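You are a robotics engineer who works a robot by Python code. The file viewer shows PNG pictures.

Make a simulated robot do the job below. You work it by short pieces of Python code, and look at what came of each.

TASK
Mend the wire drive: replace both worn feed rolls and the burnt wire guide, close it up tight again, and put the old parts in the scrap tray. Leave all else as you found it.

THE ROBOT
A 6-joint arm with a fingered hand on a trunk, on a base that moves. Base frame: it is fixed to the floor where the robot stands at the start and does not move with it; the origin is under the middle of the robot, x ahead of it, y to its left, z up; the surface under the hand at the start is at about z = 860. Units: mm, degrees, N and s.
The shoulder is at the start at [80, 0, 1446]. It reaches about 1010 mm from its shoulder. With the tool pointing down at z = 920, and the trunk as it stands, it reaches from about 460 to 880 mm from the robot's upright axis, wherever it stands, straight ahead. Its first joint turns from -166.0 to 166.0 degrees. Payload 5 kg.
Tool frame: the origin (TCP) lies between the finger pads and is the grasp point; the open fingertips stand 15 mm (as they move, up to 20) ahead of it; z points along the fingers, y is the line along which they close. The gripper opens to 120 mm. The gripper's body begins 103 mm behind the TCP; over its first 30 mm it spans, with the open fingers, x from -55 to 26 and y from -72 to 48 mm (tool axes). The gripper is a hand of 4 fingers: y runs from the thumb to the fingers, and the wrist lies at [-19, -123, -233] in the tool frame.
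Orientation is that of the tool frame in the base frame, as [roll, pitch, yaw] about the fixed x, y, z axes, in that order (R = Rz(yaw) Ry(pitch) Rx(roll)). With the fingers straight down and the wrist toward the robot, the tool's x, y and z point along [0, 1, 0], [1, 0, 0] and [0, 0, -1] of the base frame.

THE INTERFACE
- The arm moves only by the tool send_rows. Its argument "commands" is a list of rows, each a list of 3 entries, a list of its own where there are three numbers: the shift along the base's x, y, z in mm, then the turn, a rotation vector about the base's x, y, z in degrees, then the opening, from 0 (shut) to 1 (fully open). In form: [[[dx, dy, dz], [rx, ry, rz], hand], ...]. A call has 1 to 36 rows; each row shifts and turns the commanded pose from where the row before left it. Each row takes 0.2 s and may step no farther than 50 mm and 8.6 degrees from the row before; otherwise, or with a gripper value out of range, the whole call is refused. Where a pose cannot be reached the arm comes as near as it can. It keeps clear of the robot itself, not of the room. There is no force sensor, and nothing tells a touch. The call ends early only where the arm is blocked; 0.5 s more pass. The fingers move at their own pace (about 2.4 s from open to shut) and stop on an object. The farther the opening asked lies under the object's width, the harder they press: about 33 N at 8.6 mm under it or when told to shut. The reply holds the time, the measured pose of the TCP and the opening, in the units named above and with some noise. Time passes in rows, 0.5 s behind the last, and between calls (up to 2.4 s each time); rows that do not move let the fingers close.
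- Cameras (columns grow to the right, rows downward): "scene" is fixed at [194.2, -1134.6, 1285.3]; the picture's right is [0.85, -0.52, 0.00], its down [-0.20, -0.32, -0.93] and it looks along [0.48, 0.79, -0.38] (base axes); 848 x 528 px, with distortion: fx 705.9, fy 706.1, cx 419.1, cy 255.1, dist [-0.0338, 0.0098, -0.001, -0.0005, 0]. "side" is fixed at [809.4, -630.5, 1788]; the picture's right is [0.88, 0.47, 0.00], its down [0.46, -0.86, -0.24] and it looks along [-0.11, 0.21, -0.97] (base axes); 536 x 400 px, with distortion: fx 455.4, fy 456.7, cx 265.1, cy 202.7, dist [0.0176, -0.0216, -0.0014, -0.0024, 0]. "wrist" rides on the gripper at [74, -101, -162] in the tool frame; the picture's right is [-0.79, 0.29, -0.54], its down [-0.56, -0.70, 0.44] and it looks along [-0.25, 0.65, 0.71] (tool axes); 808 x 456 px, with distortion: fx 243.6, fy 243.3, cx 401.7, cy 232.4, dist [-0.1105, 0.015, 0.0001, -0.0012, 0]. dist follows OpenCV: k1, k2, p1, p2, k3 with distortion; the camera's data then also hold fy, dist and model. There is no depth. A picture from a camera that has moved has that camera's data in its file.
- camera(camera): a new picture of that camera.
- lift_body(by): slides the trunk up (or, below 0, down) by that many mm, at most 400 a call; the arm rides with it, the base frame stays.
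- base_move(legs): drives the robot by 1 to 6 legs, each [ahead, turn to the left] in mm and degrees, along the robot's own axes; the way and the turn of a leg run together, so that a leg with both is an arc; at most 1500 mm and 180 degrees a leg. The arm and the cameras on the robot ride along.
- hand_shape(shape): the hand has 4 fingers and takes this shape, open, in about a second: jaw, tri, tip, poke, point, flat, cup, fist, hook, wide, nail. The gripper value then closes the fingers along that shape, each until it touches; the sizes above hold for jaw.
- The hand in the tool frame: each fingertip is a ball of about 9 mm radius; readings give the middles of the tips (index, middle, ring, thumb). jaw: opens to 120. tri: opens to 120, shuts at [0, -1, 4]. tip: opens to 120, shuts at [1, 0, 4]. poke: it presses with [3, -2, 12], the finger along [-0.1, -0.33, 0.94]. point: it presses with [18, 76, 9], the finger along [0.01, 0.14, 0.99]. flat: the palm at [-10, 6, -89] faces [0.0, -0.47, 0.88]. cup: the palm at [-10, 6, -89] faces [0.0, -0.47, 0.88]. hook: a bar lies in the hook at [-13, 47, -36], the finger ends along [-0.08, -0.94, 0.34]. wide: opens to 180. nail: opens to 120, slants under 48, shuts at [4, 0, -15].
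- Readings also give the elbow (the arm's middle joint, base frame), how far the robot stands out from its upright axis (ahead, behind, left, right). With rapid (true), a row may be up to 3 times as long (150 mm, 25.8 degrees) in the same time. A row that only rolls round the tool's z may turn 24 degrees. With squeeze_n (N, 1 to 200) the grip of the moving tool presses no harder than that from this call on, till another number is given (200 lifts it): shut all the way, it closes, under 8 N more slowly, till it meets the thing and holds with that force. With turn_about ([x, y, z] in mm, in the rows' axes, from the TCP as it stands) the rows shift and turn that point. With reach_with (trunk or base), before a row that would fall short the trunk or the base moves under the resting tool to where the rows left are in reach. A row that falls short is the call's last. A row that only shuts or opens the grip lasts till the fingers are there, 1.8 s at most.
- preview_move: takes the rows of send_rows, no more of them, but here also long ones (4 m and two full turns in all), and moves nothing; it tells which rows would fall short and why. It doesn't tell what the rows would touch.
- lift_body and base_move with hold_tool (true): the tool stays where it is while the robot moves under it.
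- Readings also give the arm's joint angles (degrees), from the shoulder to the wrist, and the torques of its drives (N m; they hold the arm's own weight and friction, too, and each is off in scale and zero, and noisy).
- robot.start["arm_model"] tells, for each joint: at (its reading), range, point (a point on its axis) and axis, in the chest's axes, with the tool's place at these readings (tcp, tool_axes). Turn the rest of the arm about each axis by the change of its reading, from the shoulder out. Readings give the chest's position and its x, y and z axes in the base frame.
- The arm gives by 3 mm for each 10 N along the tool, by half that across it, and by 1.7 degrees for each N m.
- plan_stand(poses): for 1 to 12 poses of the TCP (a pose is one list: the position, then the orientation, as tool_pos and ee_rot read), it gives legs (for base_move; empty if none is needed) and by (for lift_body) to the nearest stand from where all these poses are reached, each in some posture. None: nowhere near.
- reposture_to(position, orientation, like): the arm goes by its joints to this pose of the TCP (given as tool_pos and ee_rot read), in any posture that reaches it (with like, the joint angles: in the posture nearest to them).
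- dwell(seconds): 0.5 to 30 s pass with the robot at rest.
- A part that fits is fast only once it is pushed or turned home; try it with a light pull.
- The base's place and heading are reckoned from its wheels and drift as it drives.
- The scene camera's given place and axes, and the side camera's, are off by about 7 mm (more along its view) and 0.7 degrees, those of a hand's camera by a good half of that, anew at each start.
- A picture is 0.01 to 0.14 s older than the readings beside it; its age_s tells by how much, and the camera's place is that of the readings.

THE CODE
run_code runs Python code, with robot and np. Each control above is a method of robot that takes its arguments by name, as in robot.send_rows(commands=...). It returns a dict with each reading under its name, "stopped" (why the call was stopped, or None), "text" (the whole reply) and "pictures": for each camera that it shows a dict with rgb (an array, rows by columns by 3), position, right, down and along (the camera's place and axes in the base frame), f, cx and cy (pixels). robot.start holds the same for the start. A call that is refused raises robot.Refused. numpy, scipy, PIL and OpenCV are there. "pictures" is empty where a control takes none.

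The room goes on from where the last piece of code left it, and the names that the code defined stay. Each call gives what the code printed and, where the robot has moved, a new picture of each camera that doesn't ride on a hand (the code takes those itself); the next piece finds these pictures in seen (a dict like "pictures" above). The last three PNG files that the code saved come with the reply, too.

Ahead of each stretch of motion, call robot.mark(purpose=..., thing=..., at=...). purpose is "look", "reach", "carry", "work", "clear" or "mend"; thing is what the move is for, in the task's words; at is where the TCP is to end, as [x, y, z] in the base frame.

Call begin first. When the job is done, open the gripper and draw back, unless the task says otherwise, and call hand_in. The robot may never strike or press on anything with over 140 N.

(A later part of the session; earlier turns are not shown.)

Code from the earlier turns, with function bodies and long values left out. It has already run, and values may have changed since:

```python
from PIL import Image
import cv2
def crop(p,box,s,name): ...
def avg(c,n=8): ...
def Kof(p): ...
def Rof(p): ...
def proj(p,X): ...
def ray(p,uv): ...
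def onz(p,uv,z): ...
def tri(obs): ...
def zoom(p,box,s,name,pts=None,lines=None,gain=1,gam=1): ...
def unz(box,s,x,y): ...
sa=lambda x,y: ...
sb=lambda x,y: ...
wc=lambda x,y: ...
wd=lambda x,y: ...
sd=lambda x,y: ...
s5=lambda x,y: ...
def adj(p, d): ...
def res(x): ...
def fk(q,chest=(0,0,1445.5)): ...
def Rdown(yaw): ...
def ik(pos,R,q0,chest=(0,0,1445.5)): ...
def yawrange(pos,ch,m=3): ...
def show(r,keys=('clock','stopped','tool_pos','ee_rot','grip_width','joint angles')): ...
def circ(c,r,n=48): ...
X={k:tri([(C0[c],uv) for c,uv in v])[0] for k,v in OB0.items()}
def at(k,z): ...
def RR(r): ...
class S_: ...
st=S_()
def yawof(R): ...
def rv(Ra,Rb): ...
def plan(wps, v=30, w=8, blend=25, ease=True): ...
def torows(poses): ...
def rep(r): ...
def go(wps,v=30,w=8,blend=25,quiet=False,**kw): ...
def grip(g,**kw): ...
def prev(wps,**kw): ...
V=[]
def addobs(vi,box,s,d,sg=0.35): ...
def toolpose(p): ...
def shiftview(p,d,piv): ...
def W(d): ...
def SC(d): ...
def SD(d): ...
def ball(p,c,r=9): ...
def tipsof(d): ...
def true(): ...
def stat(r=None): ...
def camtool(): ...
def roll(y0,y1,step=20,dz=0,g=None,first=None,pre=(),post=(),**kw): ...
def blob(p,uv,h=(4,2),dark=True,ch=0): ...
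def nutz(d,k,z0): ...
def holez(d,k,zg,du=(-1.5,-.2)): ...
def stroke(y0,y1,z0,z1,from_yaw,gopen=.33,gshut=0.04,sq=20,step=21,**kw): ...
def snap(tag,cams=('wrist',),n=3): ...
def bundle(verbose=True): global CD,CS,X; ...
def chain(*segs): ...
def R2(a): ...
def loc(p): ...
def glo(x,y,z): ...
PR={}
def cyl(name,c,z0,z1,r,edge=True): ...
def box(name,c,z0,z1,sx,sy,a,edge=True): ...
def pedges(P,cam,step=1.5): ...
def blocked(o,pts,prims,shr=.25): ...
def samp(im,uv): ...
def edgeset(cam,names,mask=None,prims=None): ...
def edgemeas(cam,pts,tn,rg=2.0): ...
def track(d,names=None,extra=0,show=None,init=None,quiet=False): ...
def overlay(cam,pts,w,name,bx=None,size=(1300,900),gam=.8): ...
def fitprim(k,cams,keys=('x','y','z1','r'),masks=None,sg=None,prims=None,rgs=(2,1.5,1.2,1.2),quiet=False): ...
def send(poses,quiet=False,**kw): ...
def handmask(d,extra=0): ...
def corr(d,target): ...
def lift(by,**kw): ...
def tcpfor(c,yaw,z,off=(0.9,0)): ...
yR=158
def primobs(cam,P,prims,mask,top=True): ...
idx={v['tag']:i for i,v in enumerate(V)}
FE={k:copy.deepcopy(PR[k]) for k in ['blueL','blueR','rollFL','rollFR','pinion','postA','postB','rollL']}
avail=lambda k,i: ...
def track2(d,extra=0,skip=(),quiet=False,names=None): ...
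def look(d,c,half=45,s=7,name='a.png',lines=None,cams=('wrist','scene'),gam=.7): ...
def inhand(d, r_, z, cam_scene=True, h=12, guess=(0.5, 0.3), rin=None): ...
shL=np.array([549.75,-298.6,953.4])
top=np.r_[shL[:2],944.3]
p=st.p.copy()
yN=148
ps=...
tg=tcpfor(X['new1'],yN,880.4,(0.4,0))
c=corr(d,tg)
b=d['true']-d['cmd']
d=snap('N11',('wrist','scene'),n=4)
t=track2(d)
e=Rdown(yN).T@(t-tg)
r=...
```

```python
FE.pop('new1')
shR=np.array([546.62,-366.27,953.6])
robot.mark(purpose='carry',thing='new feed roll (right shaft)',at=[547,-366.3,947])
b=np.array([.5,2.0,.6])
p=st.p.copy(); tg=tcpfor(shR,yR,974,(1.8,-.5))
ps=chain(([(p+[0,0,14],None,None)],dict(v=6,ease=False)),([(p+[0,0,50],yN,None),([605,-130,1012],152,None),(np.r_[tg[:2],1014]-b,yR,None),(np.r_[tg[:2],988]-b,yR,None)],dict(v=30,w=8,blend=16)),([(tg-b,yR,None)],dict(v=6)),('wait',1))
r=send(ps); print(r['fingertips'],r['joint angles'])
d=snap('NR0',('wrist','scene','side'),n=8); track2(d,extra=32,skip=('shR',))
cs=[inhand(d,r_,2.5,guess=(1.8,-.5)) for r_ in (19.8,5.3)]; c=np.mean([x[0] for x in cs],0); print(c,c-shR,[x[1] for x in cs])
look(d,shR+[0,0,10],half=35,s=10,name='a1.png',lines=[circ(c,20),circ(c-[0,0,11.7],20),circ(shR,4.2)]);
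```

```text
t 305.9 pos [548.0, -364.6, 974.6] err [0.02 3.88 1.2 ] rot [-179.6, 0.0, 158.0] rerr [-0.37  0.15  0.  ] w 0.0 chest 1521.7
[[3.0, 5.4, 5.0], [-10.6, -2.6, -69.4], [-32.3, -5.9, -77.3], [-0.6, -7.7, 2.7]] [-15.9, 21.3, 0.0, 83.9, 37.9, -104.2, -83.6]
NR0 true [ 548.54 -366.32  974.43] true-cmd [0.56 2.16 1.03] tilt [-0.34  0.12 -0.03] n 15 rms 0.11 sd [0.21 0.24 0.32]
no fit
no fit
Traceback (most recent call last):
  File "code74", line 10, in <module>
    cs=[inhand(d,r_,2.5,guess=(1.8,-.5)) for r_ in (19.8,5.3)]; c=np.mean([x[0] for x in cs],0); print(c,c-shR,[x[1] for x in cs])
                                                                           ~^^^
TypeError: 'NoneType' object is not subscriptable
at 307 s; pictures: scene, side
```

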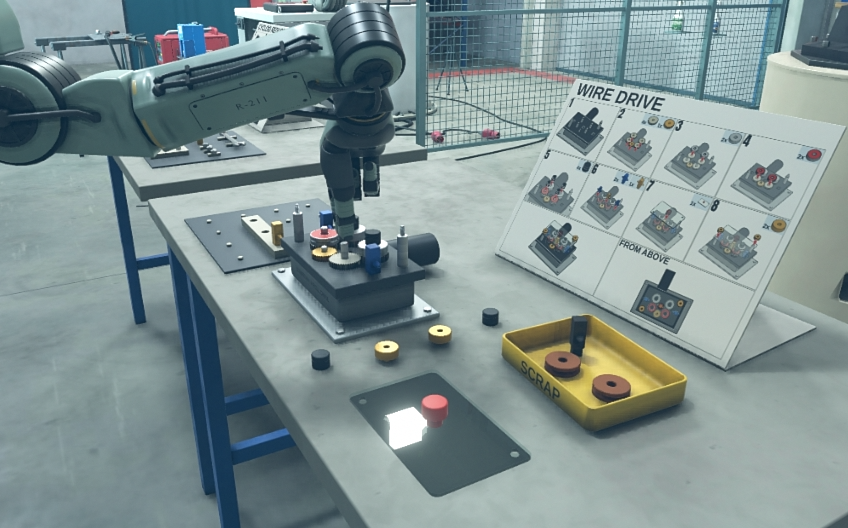

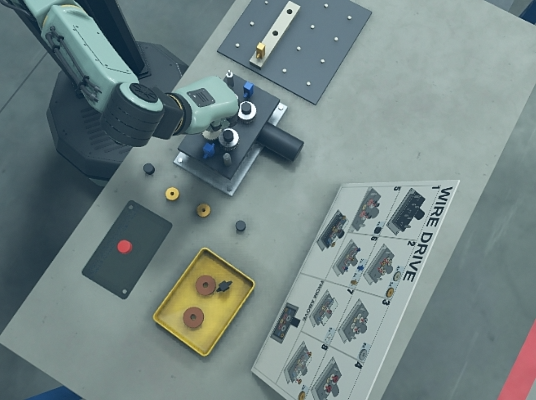

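```python
d=snap('lost',('wrist','scene','side'),n=8); dLost=d
zoom(d['wrist'],(0,0,808,456),2,'a1.png',gam=.8)
ref=V[idx['CLpark']]
def diff(a,b_): 
    x=a.astype(float); y=b_.astype(float); y*=x.mean((0,1))/y.mean((0,1)); return np.clip(np.abs(x-y).max(2)*4,0,255).astype(np.uint8)
zoom(d['scene'],(0,0,848,528),2,'a2.png',gam=.8)
zoom(d['side'],(0,0,536,400),3,'a3.png',gam=.7)
```

```text
at 307 s; pictures: a1.png, a2.png, a3.png
```

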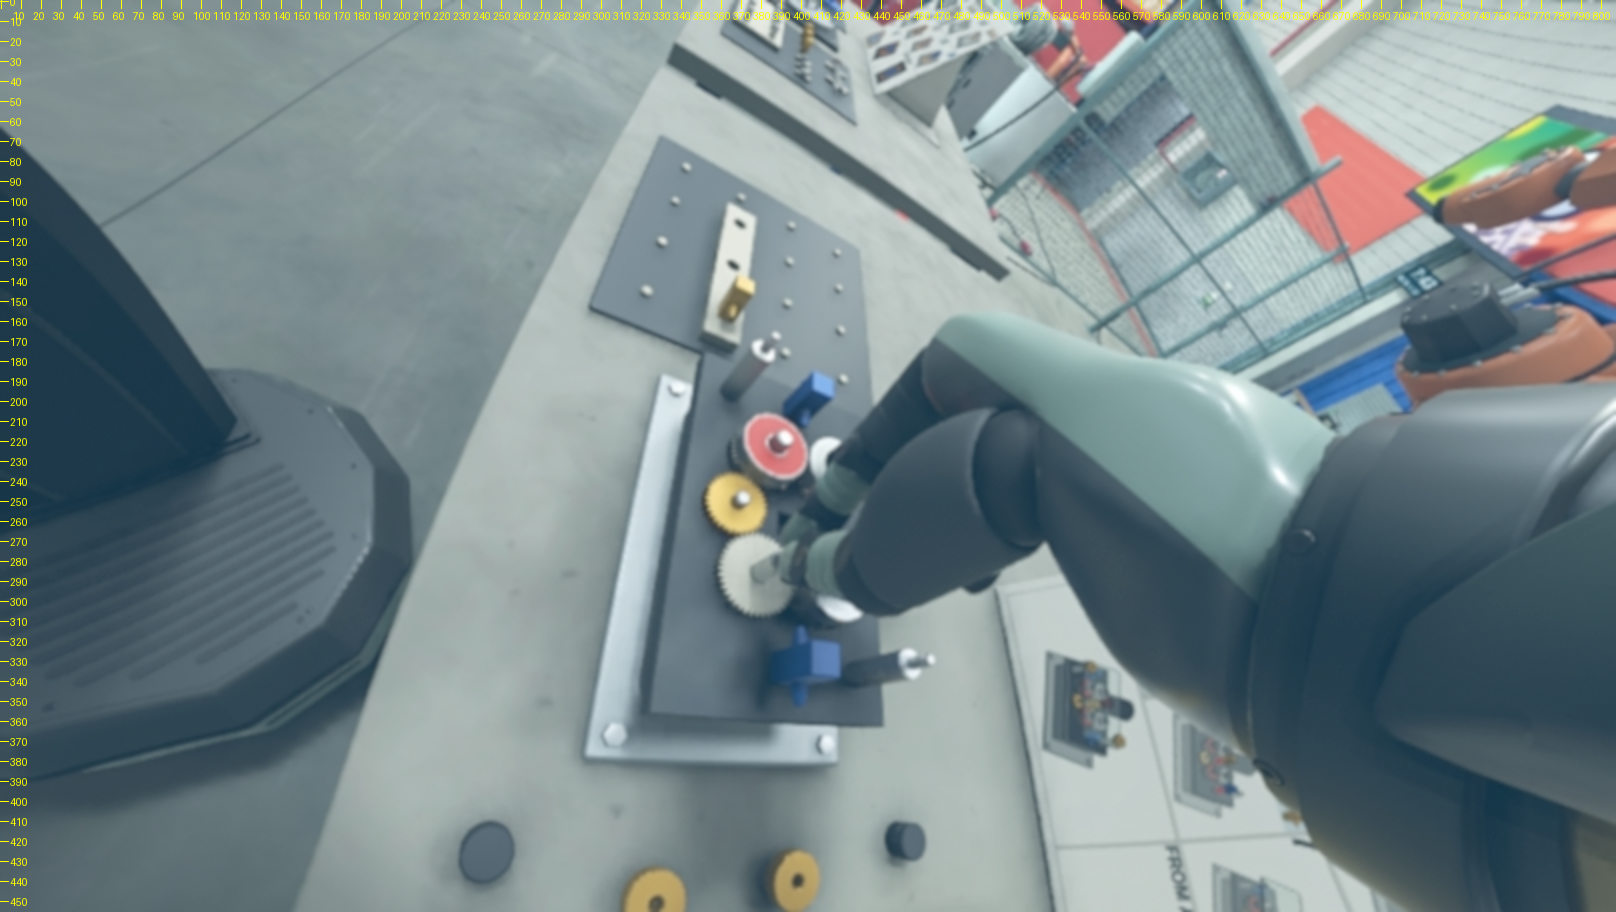

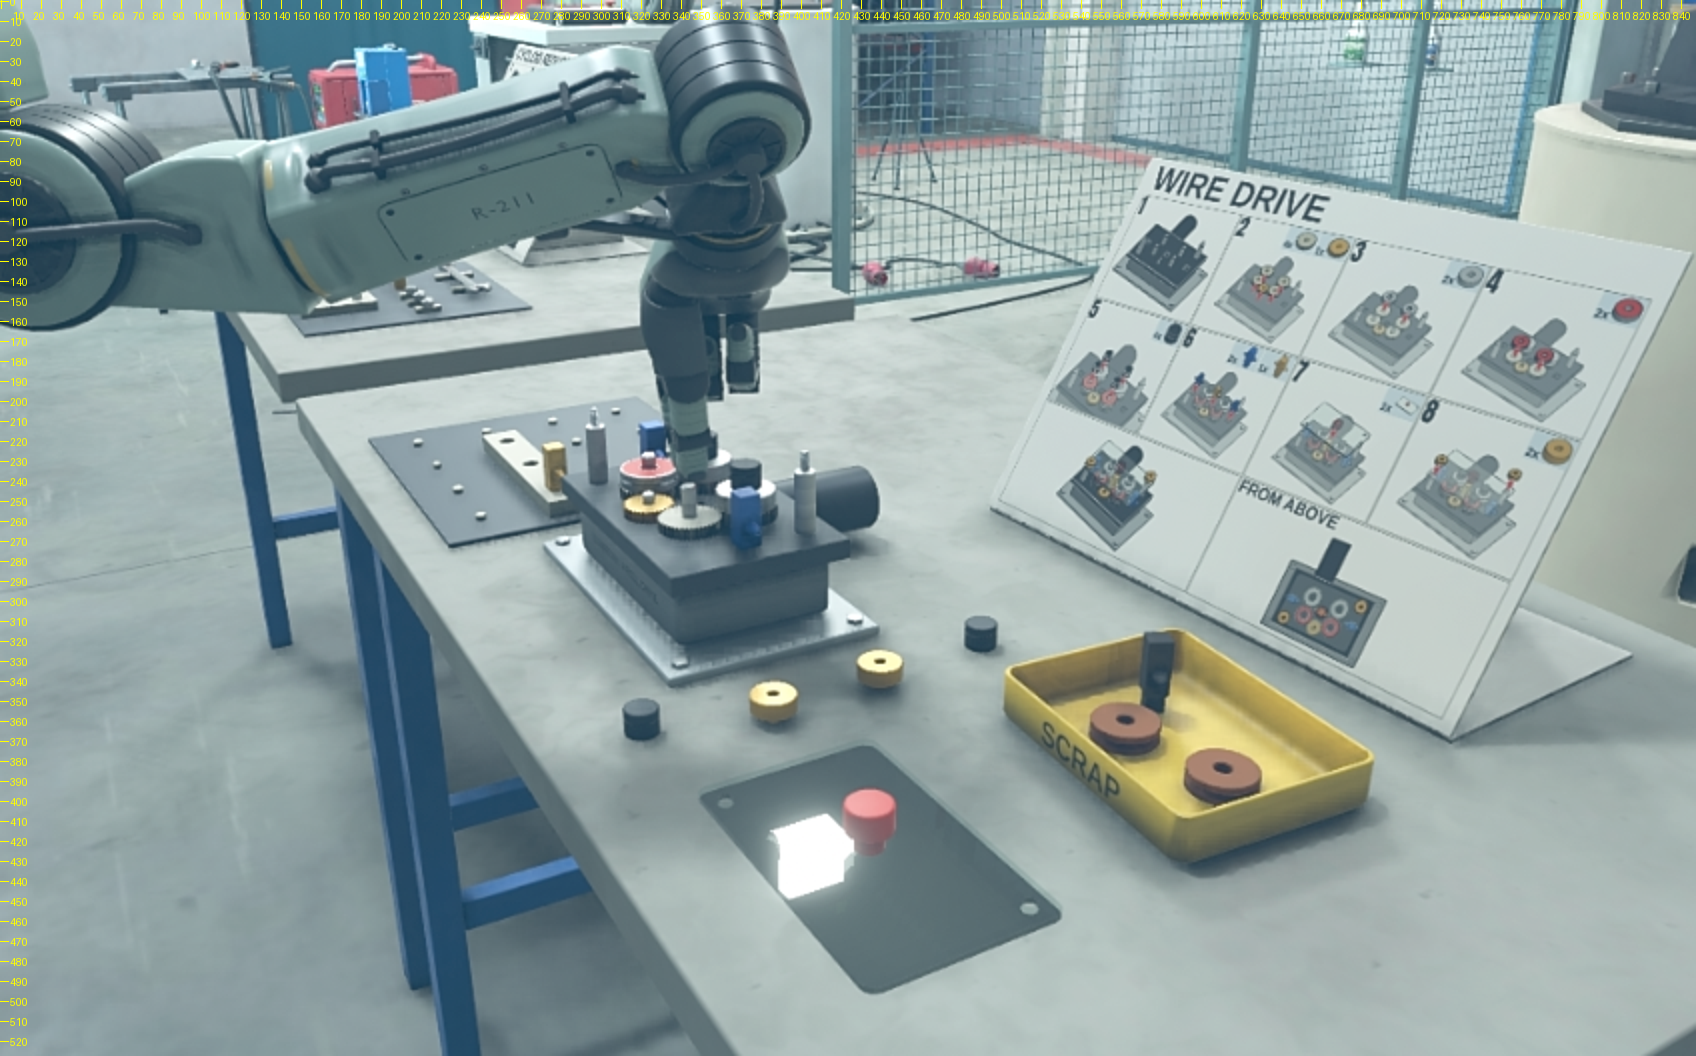

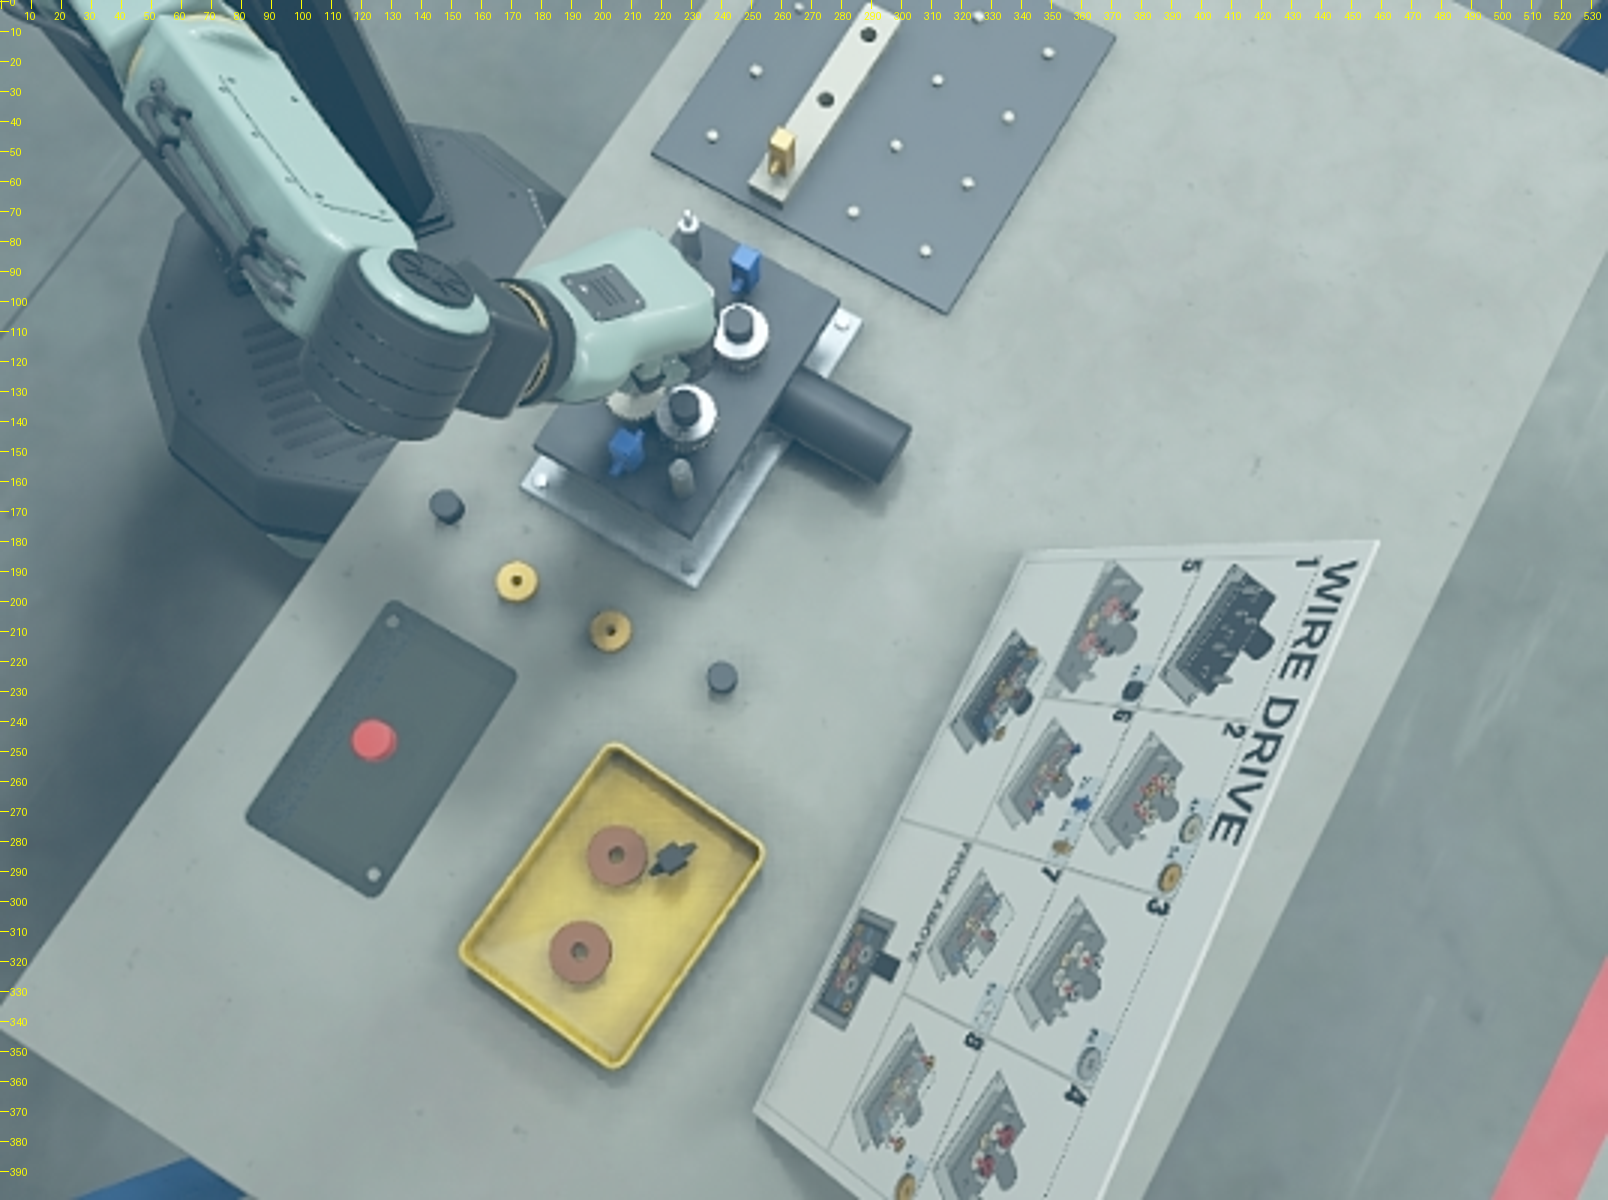

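```python
def diff(a,b_): 
    x=a.astype(float); y=b_.astype(float); y*=np.median(x,(0,1))/np.median(y,(0,1)); return np.clip(np.abs(x-y).max(2)*5,0,255).astype(np.uint8)
idx={v['tag']:i for i,v in enumerate(V)}
Image.fromarray(diff(dLost['scene']['rgb'],V[idx['RR0']]['scene']['rgb'])).resize((1696,1056),Image.NEAREST).save('a1.png')
a=V[idx['RR0']]['wrist']; 
im=np.vstack([np.array(zoom(x,(300,0,540,150),6,None,gam=.8)) for x in (a,dLost['wrist'])]); Image.fromarray(im).save('a2.png')
print(dLost['wrist']['position'],a['position'])
print(onz(V[idx['NR0']]['cam'],(451,108),0),onz(V[idx['NR0']]['cam'],(451,108),861))
```

```text
[ 442.9 -431.6 1137. ] [ 442.2 -431.1 1142.2]
[2003.4 2423.1    0. ] [819.71 256.09 861.  ]
at 307 s; pictures: a1.png, a2.png
```

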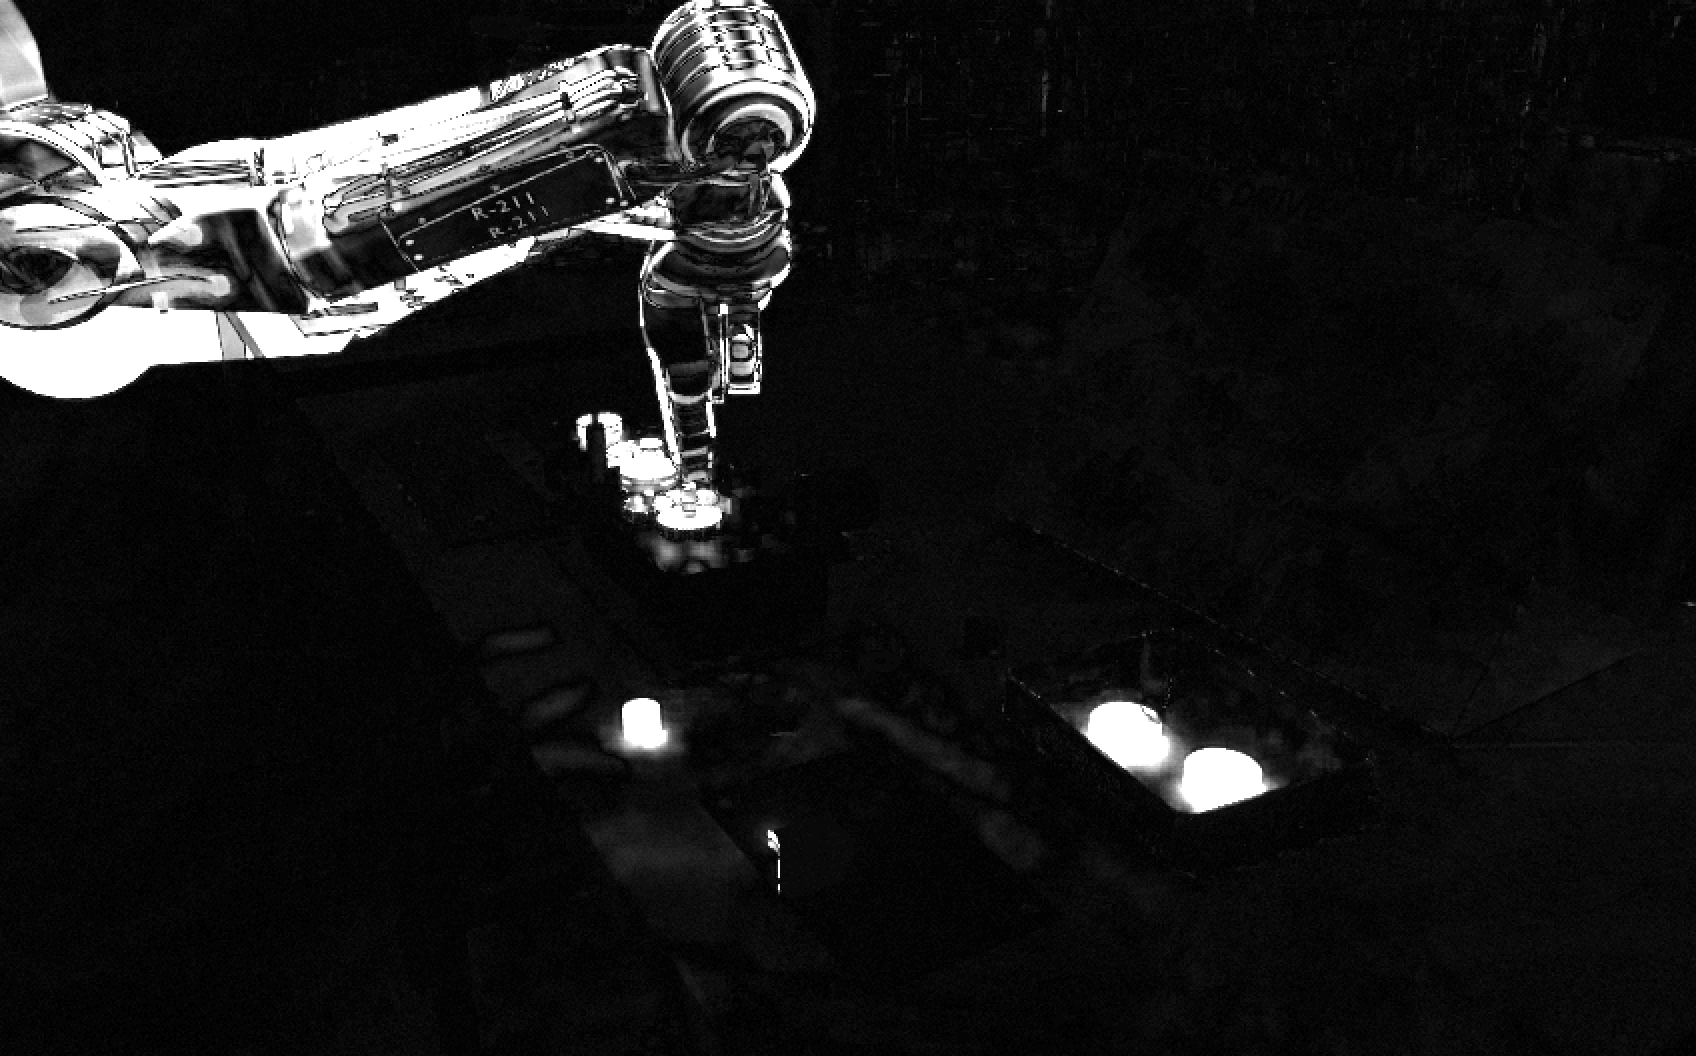

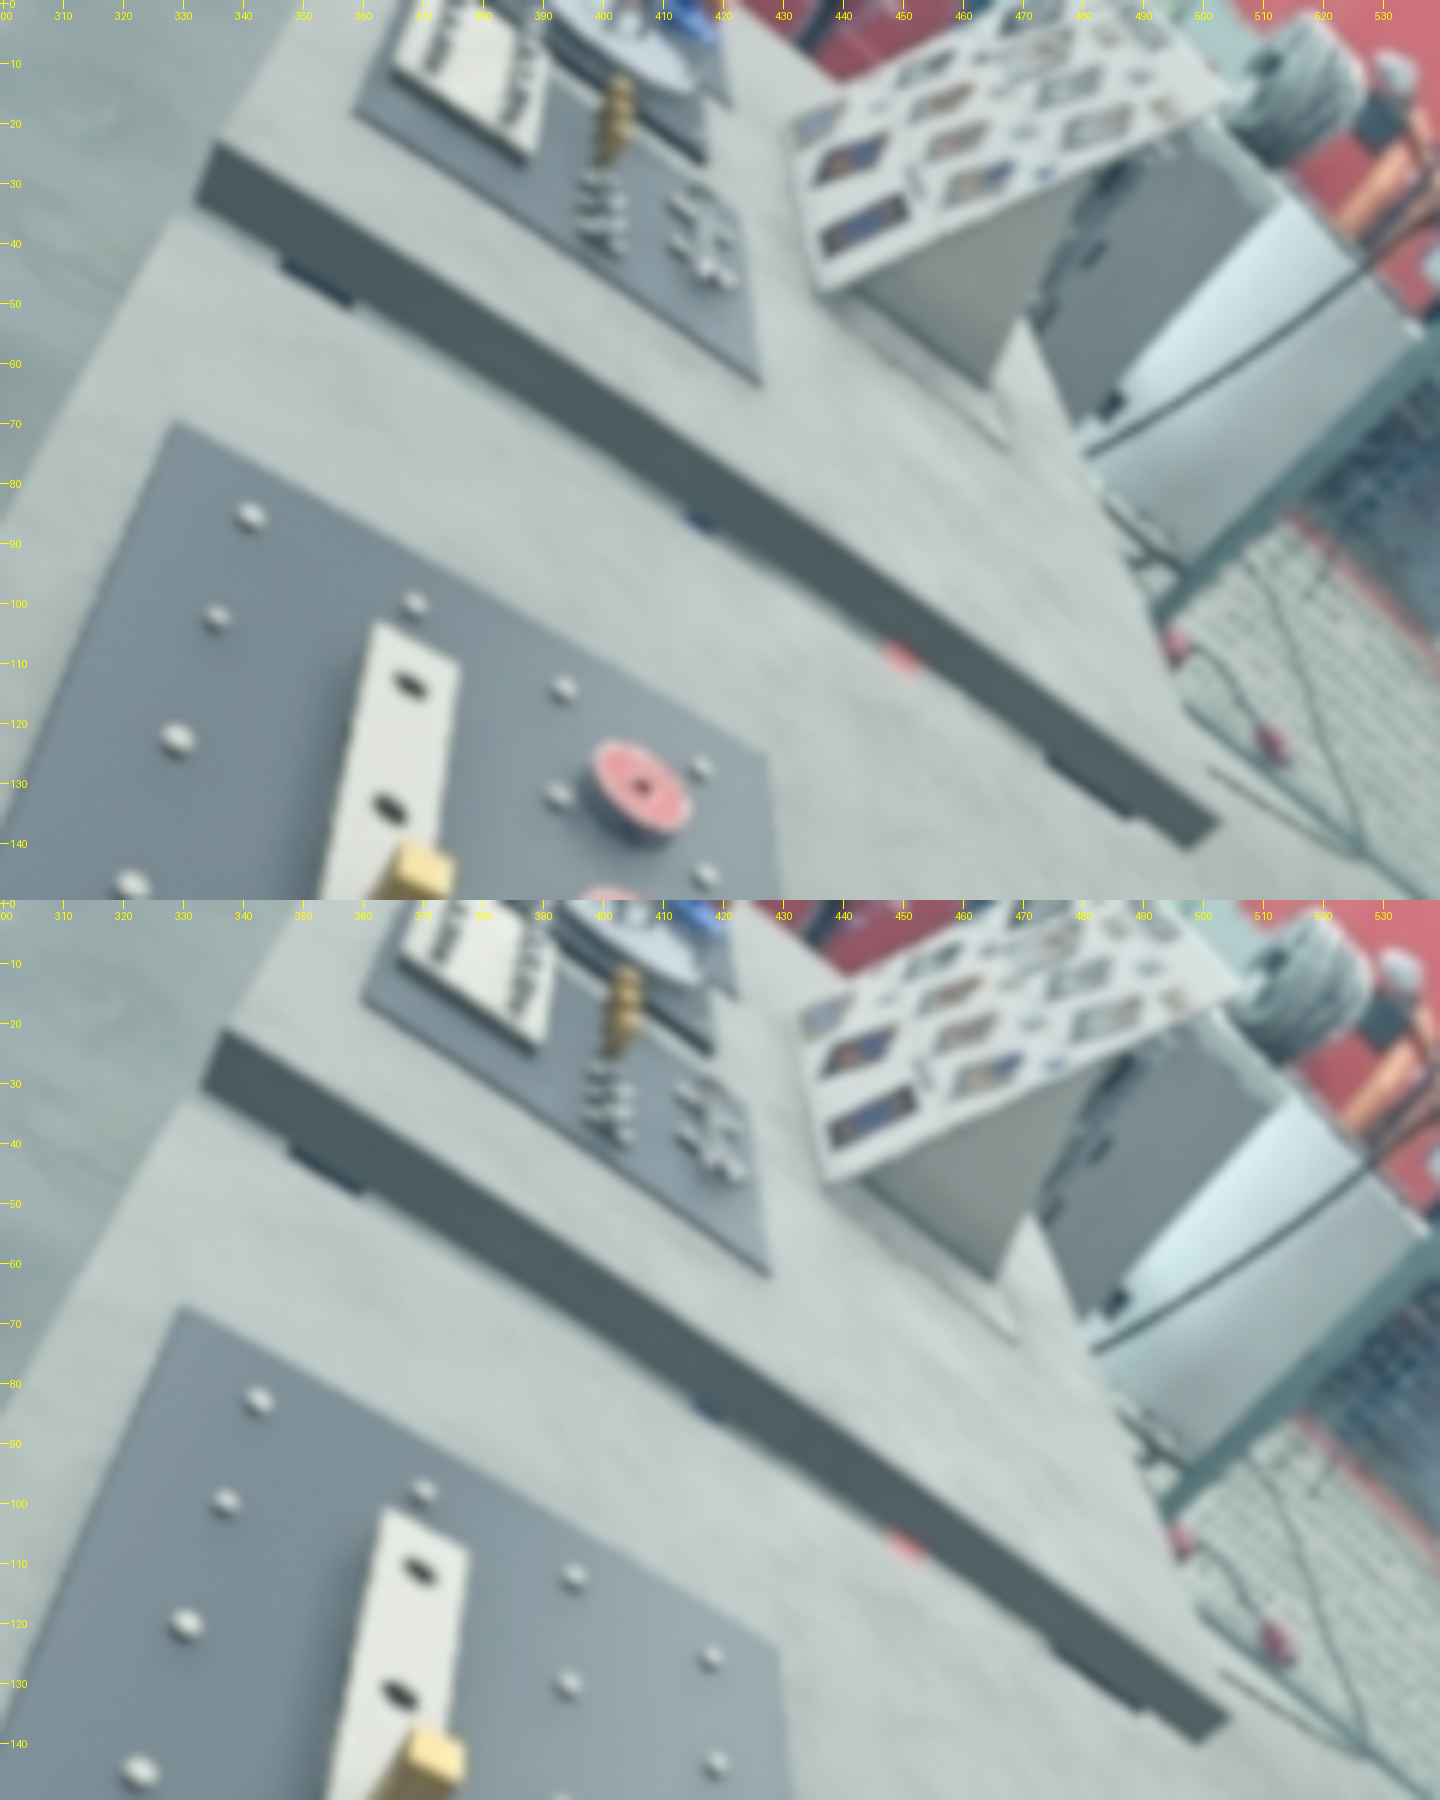

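```python
a=V[idx['NR0']]
for c in ('scene','side','wrist'):
    D=diff(dLost[c]['rgb'],a[c]['rgb']); Db=cv2.GaussianBlur(D,(0,0),1.0); n,lab,stt,cen=cv2.connectedComponentsWithStats((Db>60).astype(np.uint8))
    print(c,[(cen[i].round(),stt[i,4]) for i in range(1,n)][:15])
D=diff(dLost['side']['rgb'],V[idx['RR0']]['side']['rgb'])
Image.fromarray(D).resize((1072,800),Image.NEAREST).save('a1.png')
zoom(dLost['side'],(170,50,320,200),8,'a2.png',gam=.6)
print(robot.dwell.__doc__, a['r']['joint torques'])
```

```text
scene []
side []
wrist []
None [3.9, 23.81, -2.49, 9.35, 1.7, -0.51, -0.05]
at 307 s; pictures: a1.png, a2.png
```

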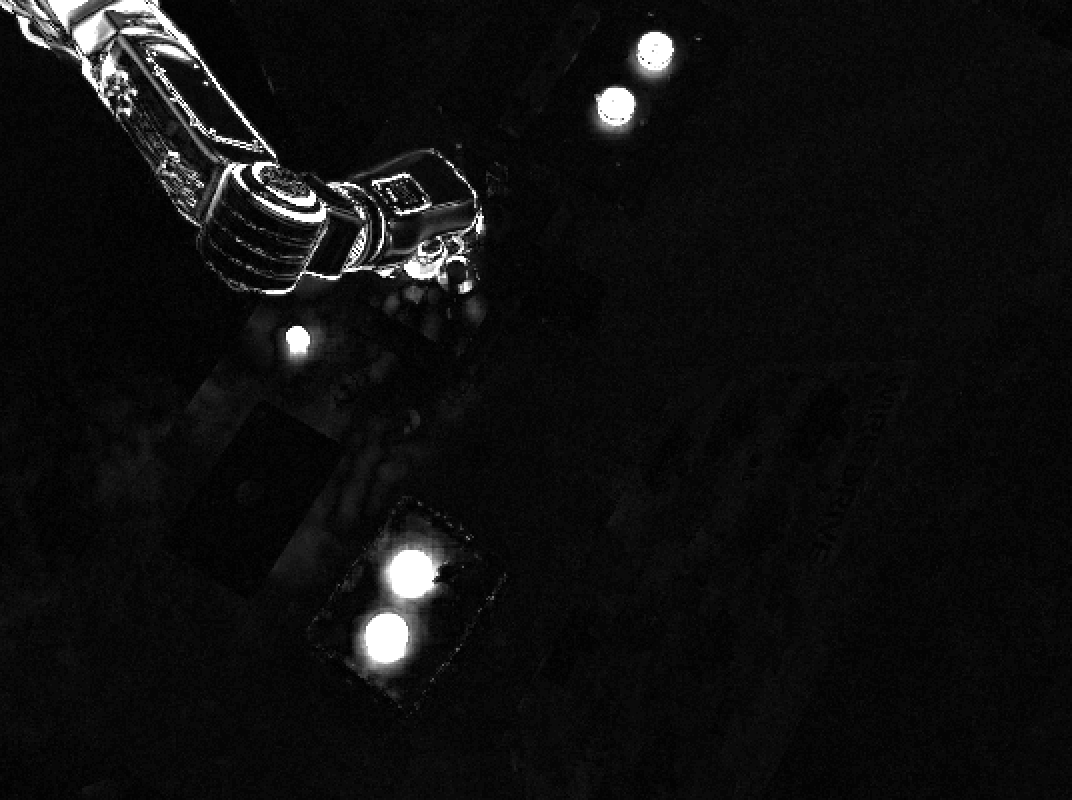

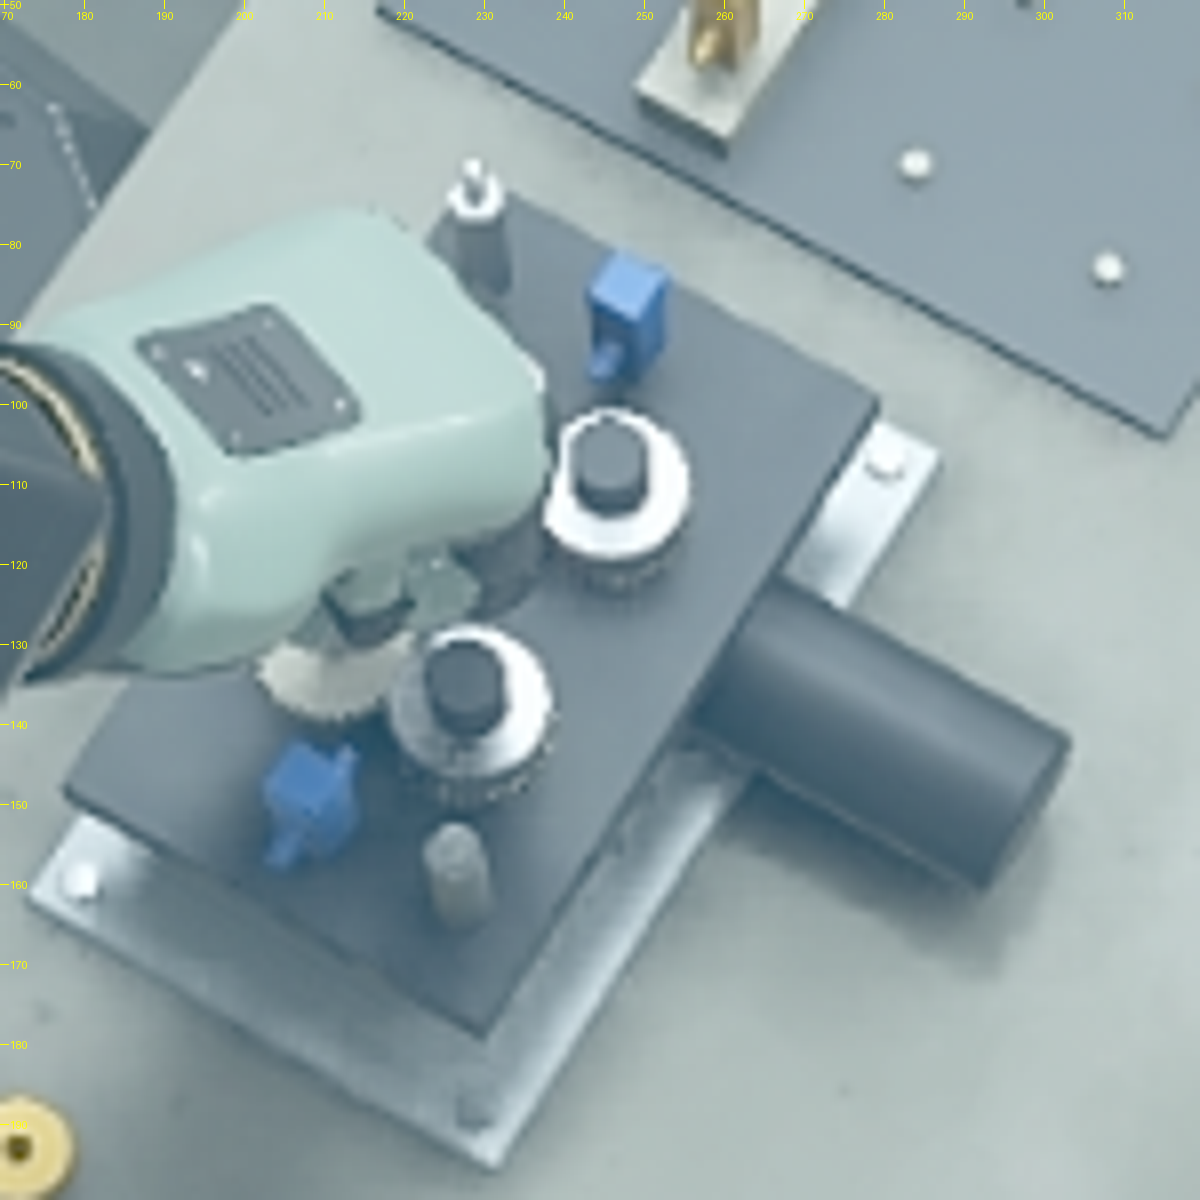

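```python
robot.mark(purpose='mend',thing='dropped new feed roll (look for it)',at=[610,-215,1040])
p=st.p.copy()
r=go([(p+[0,0,50],yR-8,.3),([610,-215,1040],90,.45)],v=32,w=8,blend=20)
d=snap('find',('wrist','scene','side'),n=6); track2(d)
zoom(d['wrist'],(0,0,808,456),2,'a1.png',gam=.8)
```

```text
t 309.8 pos [612.2, -214.0, 1040.3] err [2.2 1.  0.3] rot [-179.7, 0.1, 90.2] rerr [-0.1  0.3  0.2] w 48.8 chest 1521.7
find true [ 611.86 -213.33 1039.97] true-cmd [ 1.86  1.67 -0.03] tilt [-0.11  0.36  0.28] n 22 rms 0.16 sd [0.12 0.17 0.17]
at 310 s; pictures: scene, side, a1.png
```

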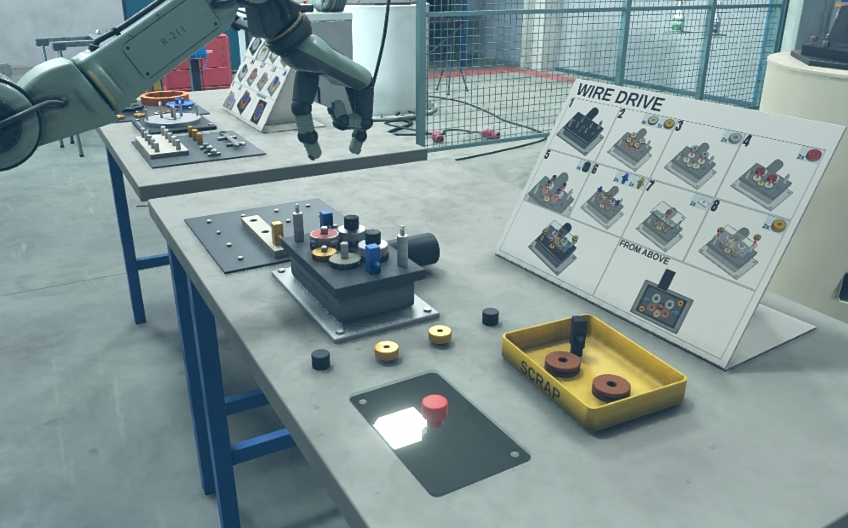

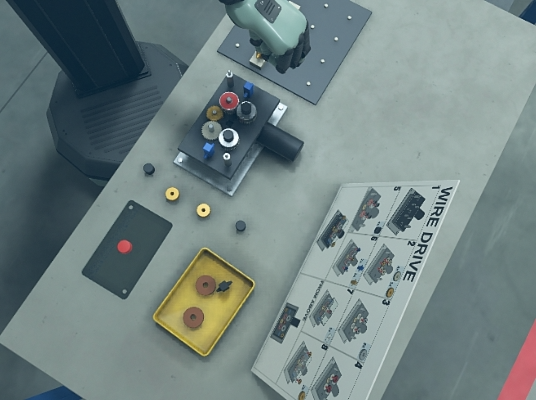

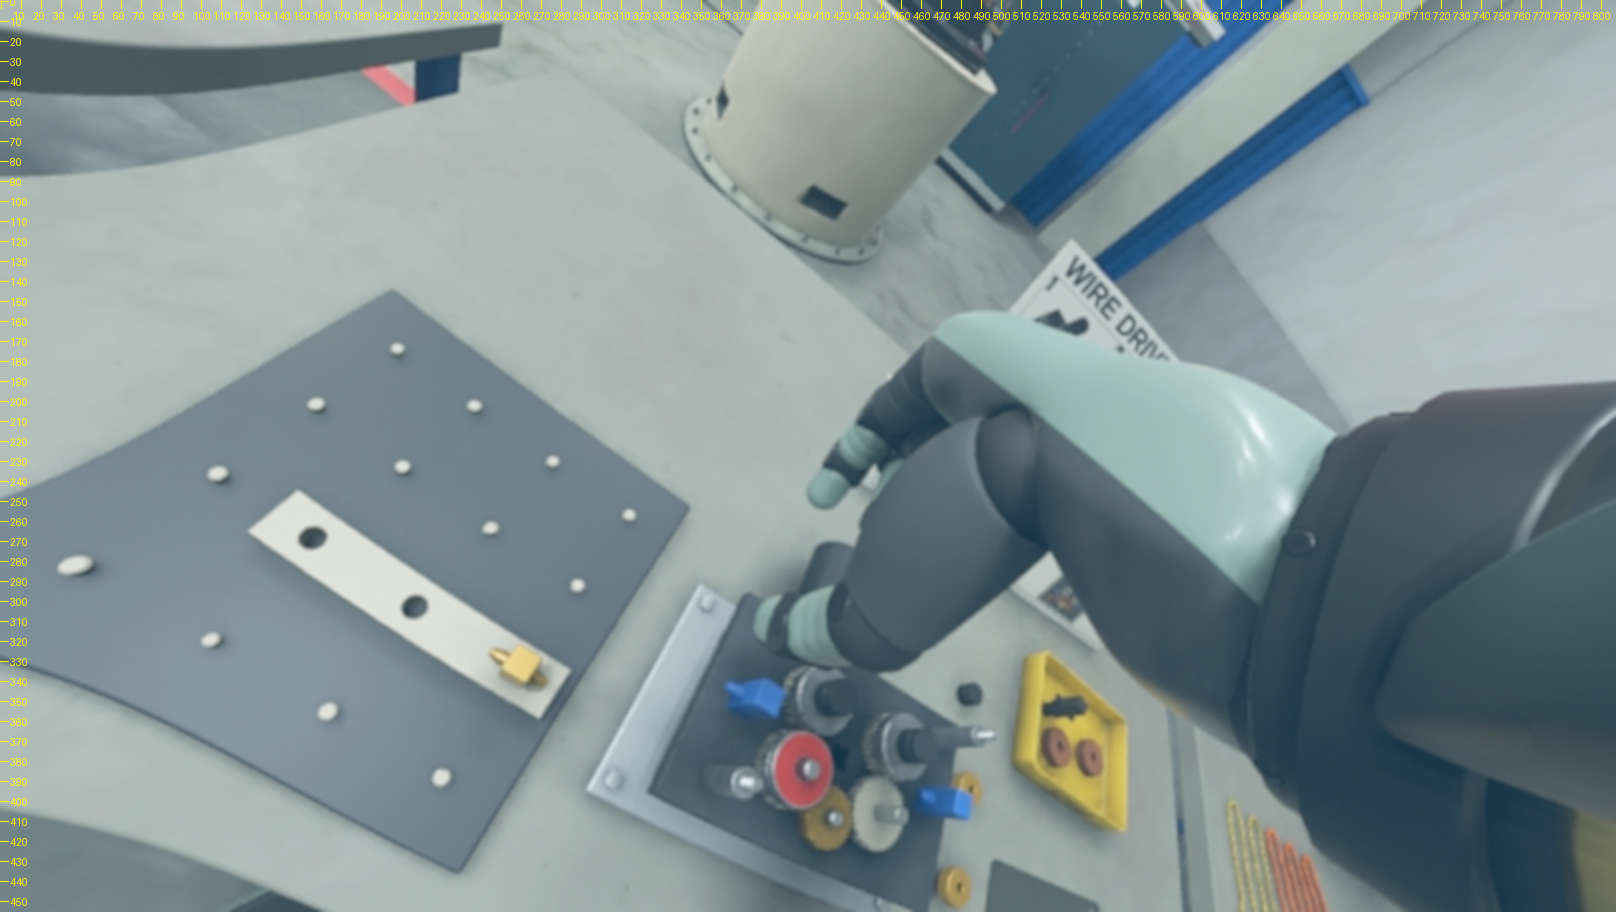

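```python
def ortho(p,z,x0,x1,y0,y1,res):
    xs=np.arange(x1,x0,-res); ys=np.arange(y1,y0,-res); Y,Xg=np.meshgrid(ys,xs)
    P_=np.c_[Xg.ravel(),Y.ravel(),np.full(Xg.size,z)]; c=(P_-p['position'])@Rof(p).T
    uv=proj(p,P_); bad=(c[:,2]<10)|(np.hypot(c[:,0],c[:,1])>2.3*c[:,2]); uv[bad]=-100
    return cv2.remap(p['rgb'],uv[:,0].reshape(Xg.shape).astype(np.float32),uv[:,1].reshape(Xg.shape).astype(np.float32),cv2.INTER_CUBIC)
a=V[idx['RR0']]; track2(a,quiet=True); a=a['cam']; c_=dict(V[idx['NR0']]['cam'],rgb=dLost['wrist']['rgb'])
# warp the earlier picture into the later one by the floor plane
gx,gy=np.meshgrid(np.arange(808),np.arange(456)); n=cv2.undistortPointsIter(np.c_[gx.ravel(),gy.ravel()].astype(float).reshape(-1,1,2),Kof(c_),np.array(c_['dist']),None,None,(3,50,1e-8)).reshape(-1,2)
dd=np.c_[n,np.ones(len(n))]@Rof(c_); t=np.where(dd[:,2]<-.05,-c_['position'][2]/dd[:,2],1e5); uv=proj(a,c_['position']+dd*t[:,None])
wa=cv2.remap(a['rgb'],uv[:,0].reshape(456,808).astype(np.float32),uv[:,1].reshape(456,808).astype(np.float32),cv2.INTER_CUBIC)
Image.fromarray(diff(c_['rgb'],wa)).resize((1616,912),Image.BICUBIC).save('a1.png')
d=V[-1]
Image.fromarray(diff(d['scene']['rgb'],V[idx['G0']]['scene']['rgb'])).save('a2.png')
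Image.fromarray(diff(d['side']['rgb'],V[idx['CLpark']]['side']['rgb'])).resize((1072,800),Image.NEAREST).save('a3.png')
```

```text
at 310 s; pictures: a1.png, a2.png, a3.png
```

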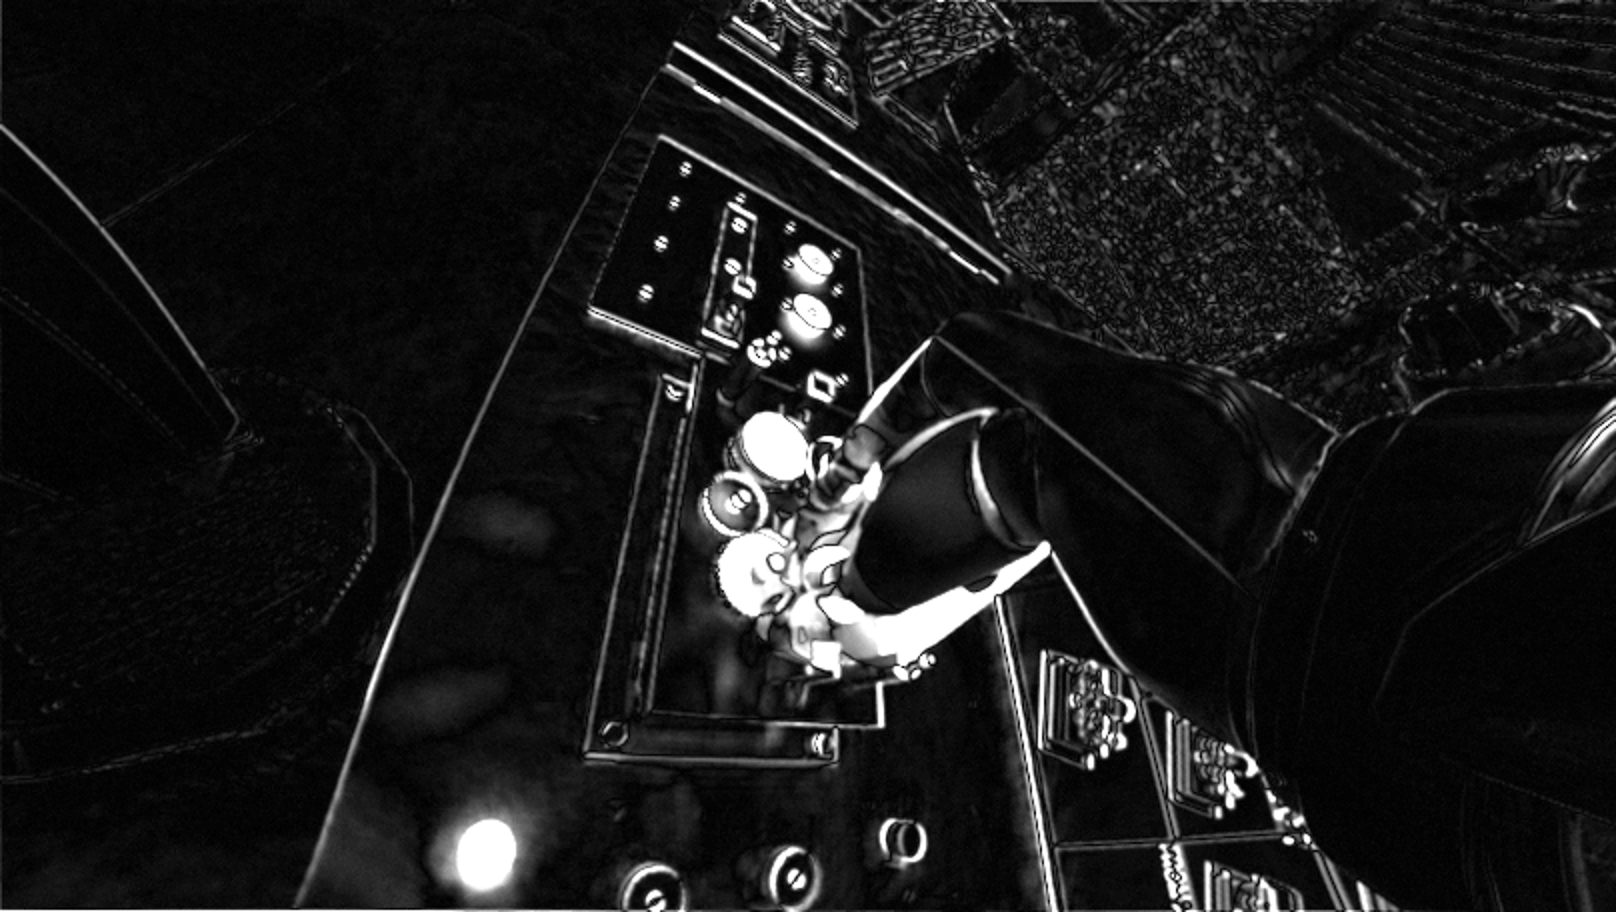

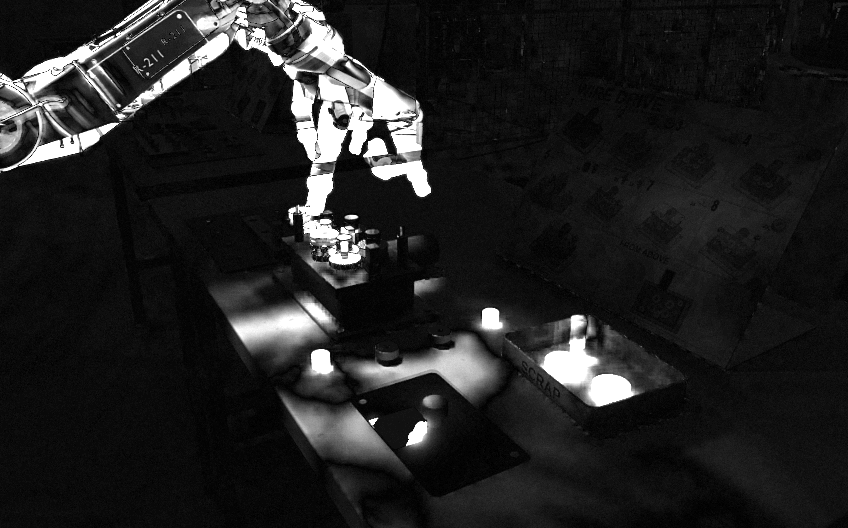

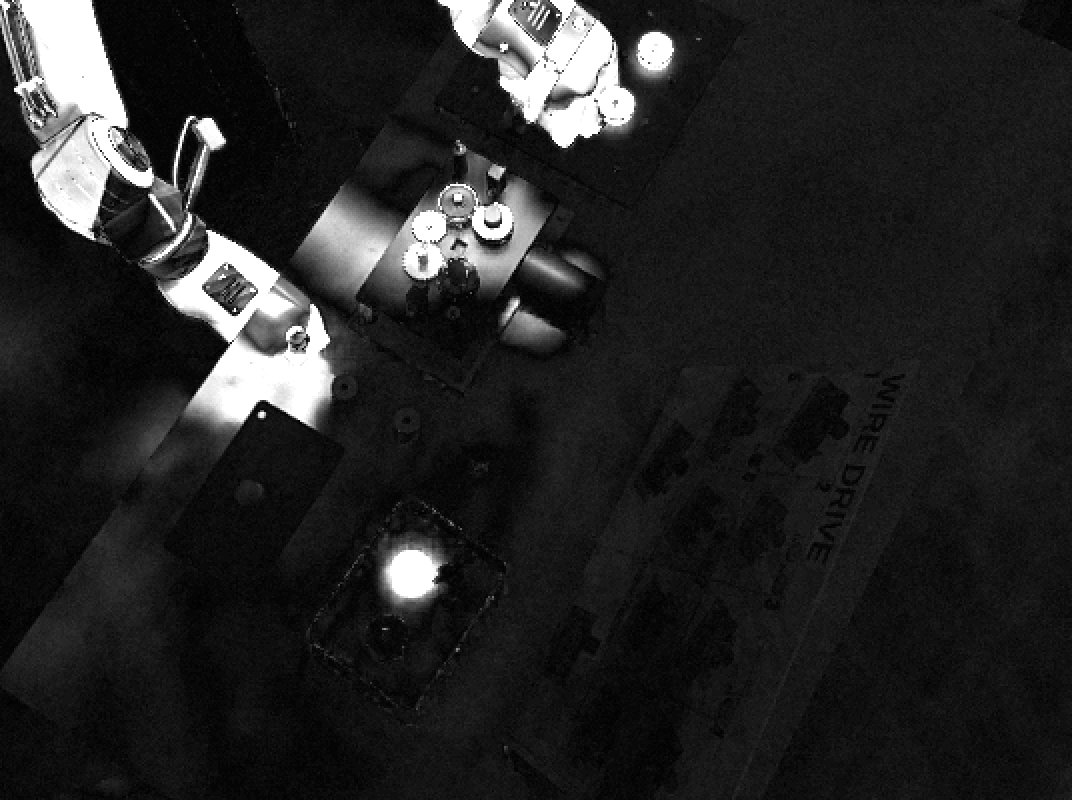

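```python
robot.mark(purpose='mend',thing='dropped new feed roll (look under the bench)',at=[290,110,850])
wp=[([430,40,1030],100,None),([290,110,990],100,None),([290,110,850],100,None)]
ps=plan(wp,v=36,w=8,blend=30); print(robot.preview_move(commands=torows(ps))['text'])
q,e=ik(np.array([290,110,850.]),Rdown(100),[-60,10,0,110,0,-80,0],(-31,-261,1521.7)); print(q,e,fk(q,np.array([-31,-261,1521.7]))[2])
```

```text
every row is in reach
fingertips at the last pose, as now bent (base frame): [[325.0, 118.0, 846.0], [289.0, 101.0, 907.0], [289.0, 78.0, 917.0], [255.0, 106.0, 848.0]]
[-69.53  -3.78   0.    95.26 -32.74 -73.46  64.  ] 2.8774093790837845e-13 [array([  48.9, -260.7, 1626.8]), array([  48.98, -260.69, 1521.8 ]), array([  46.18, -268.35, 1399.94]), array([  53.11, -249.74, 1113.06]), array([  91.5 , -147.06, 1077.1 ]), array([ 172.26,   69.46, 1082.93]), array([ 213.79,   76.78, 1027.08])]
at 310 s; pictures: scene, side
```

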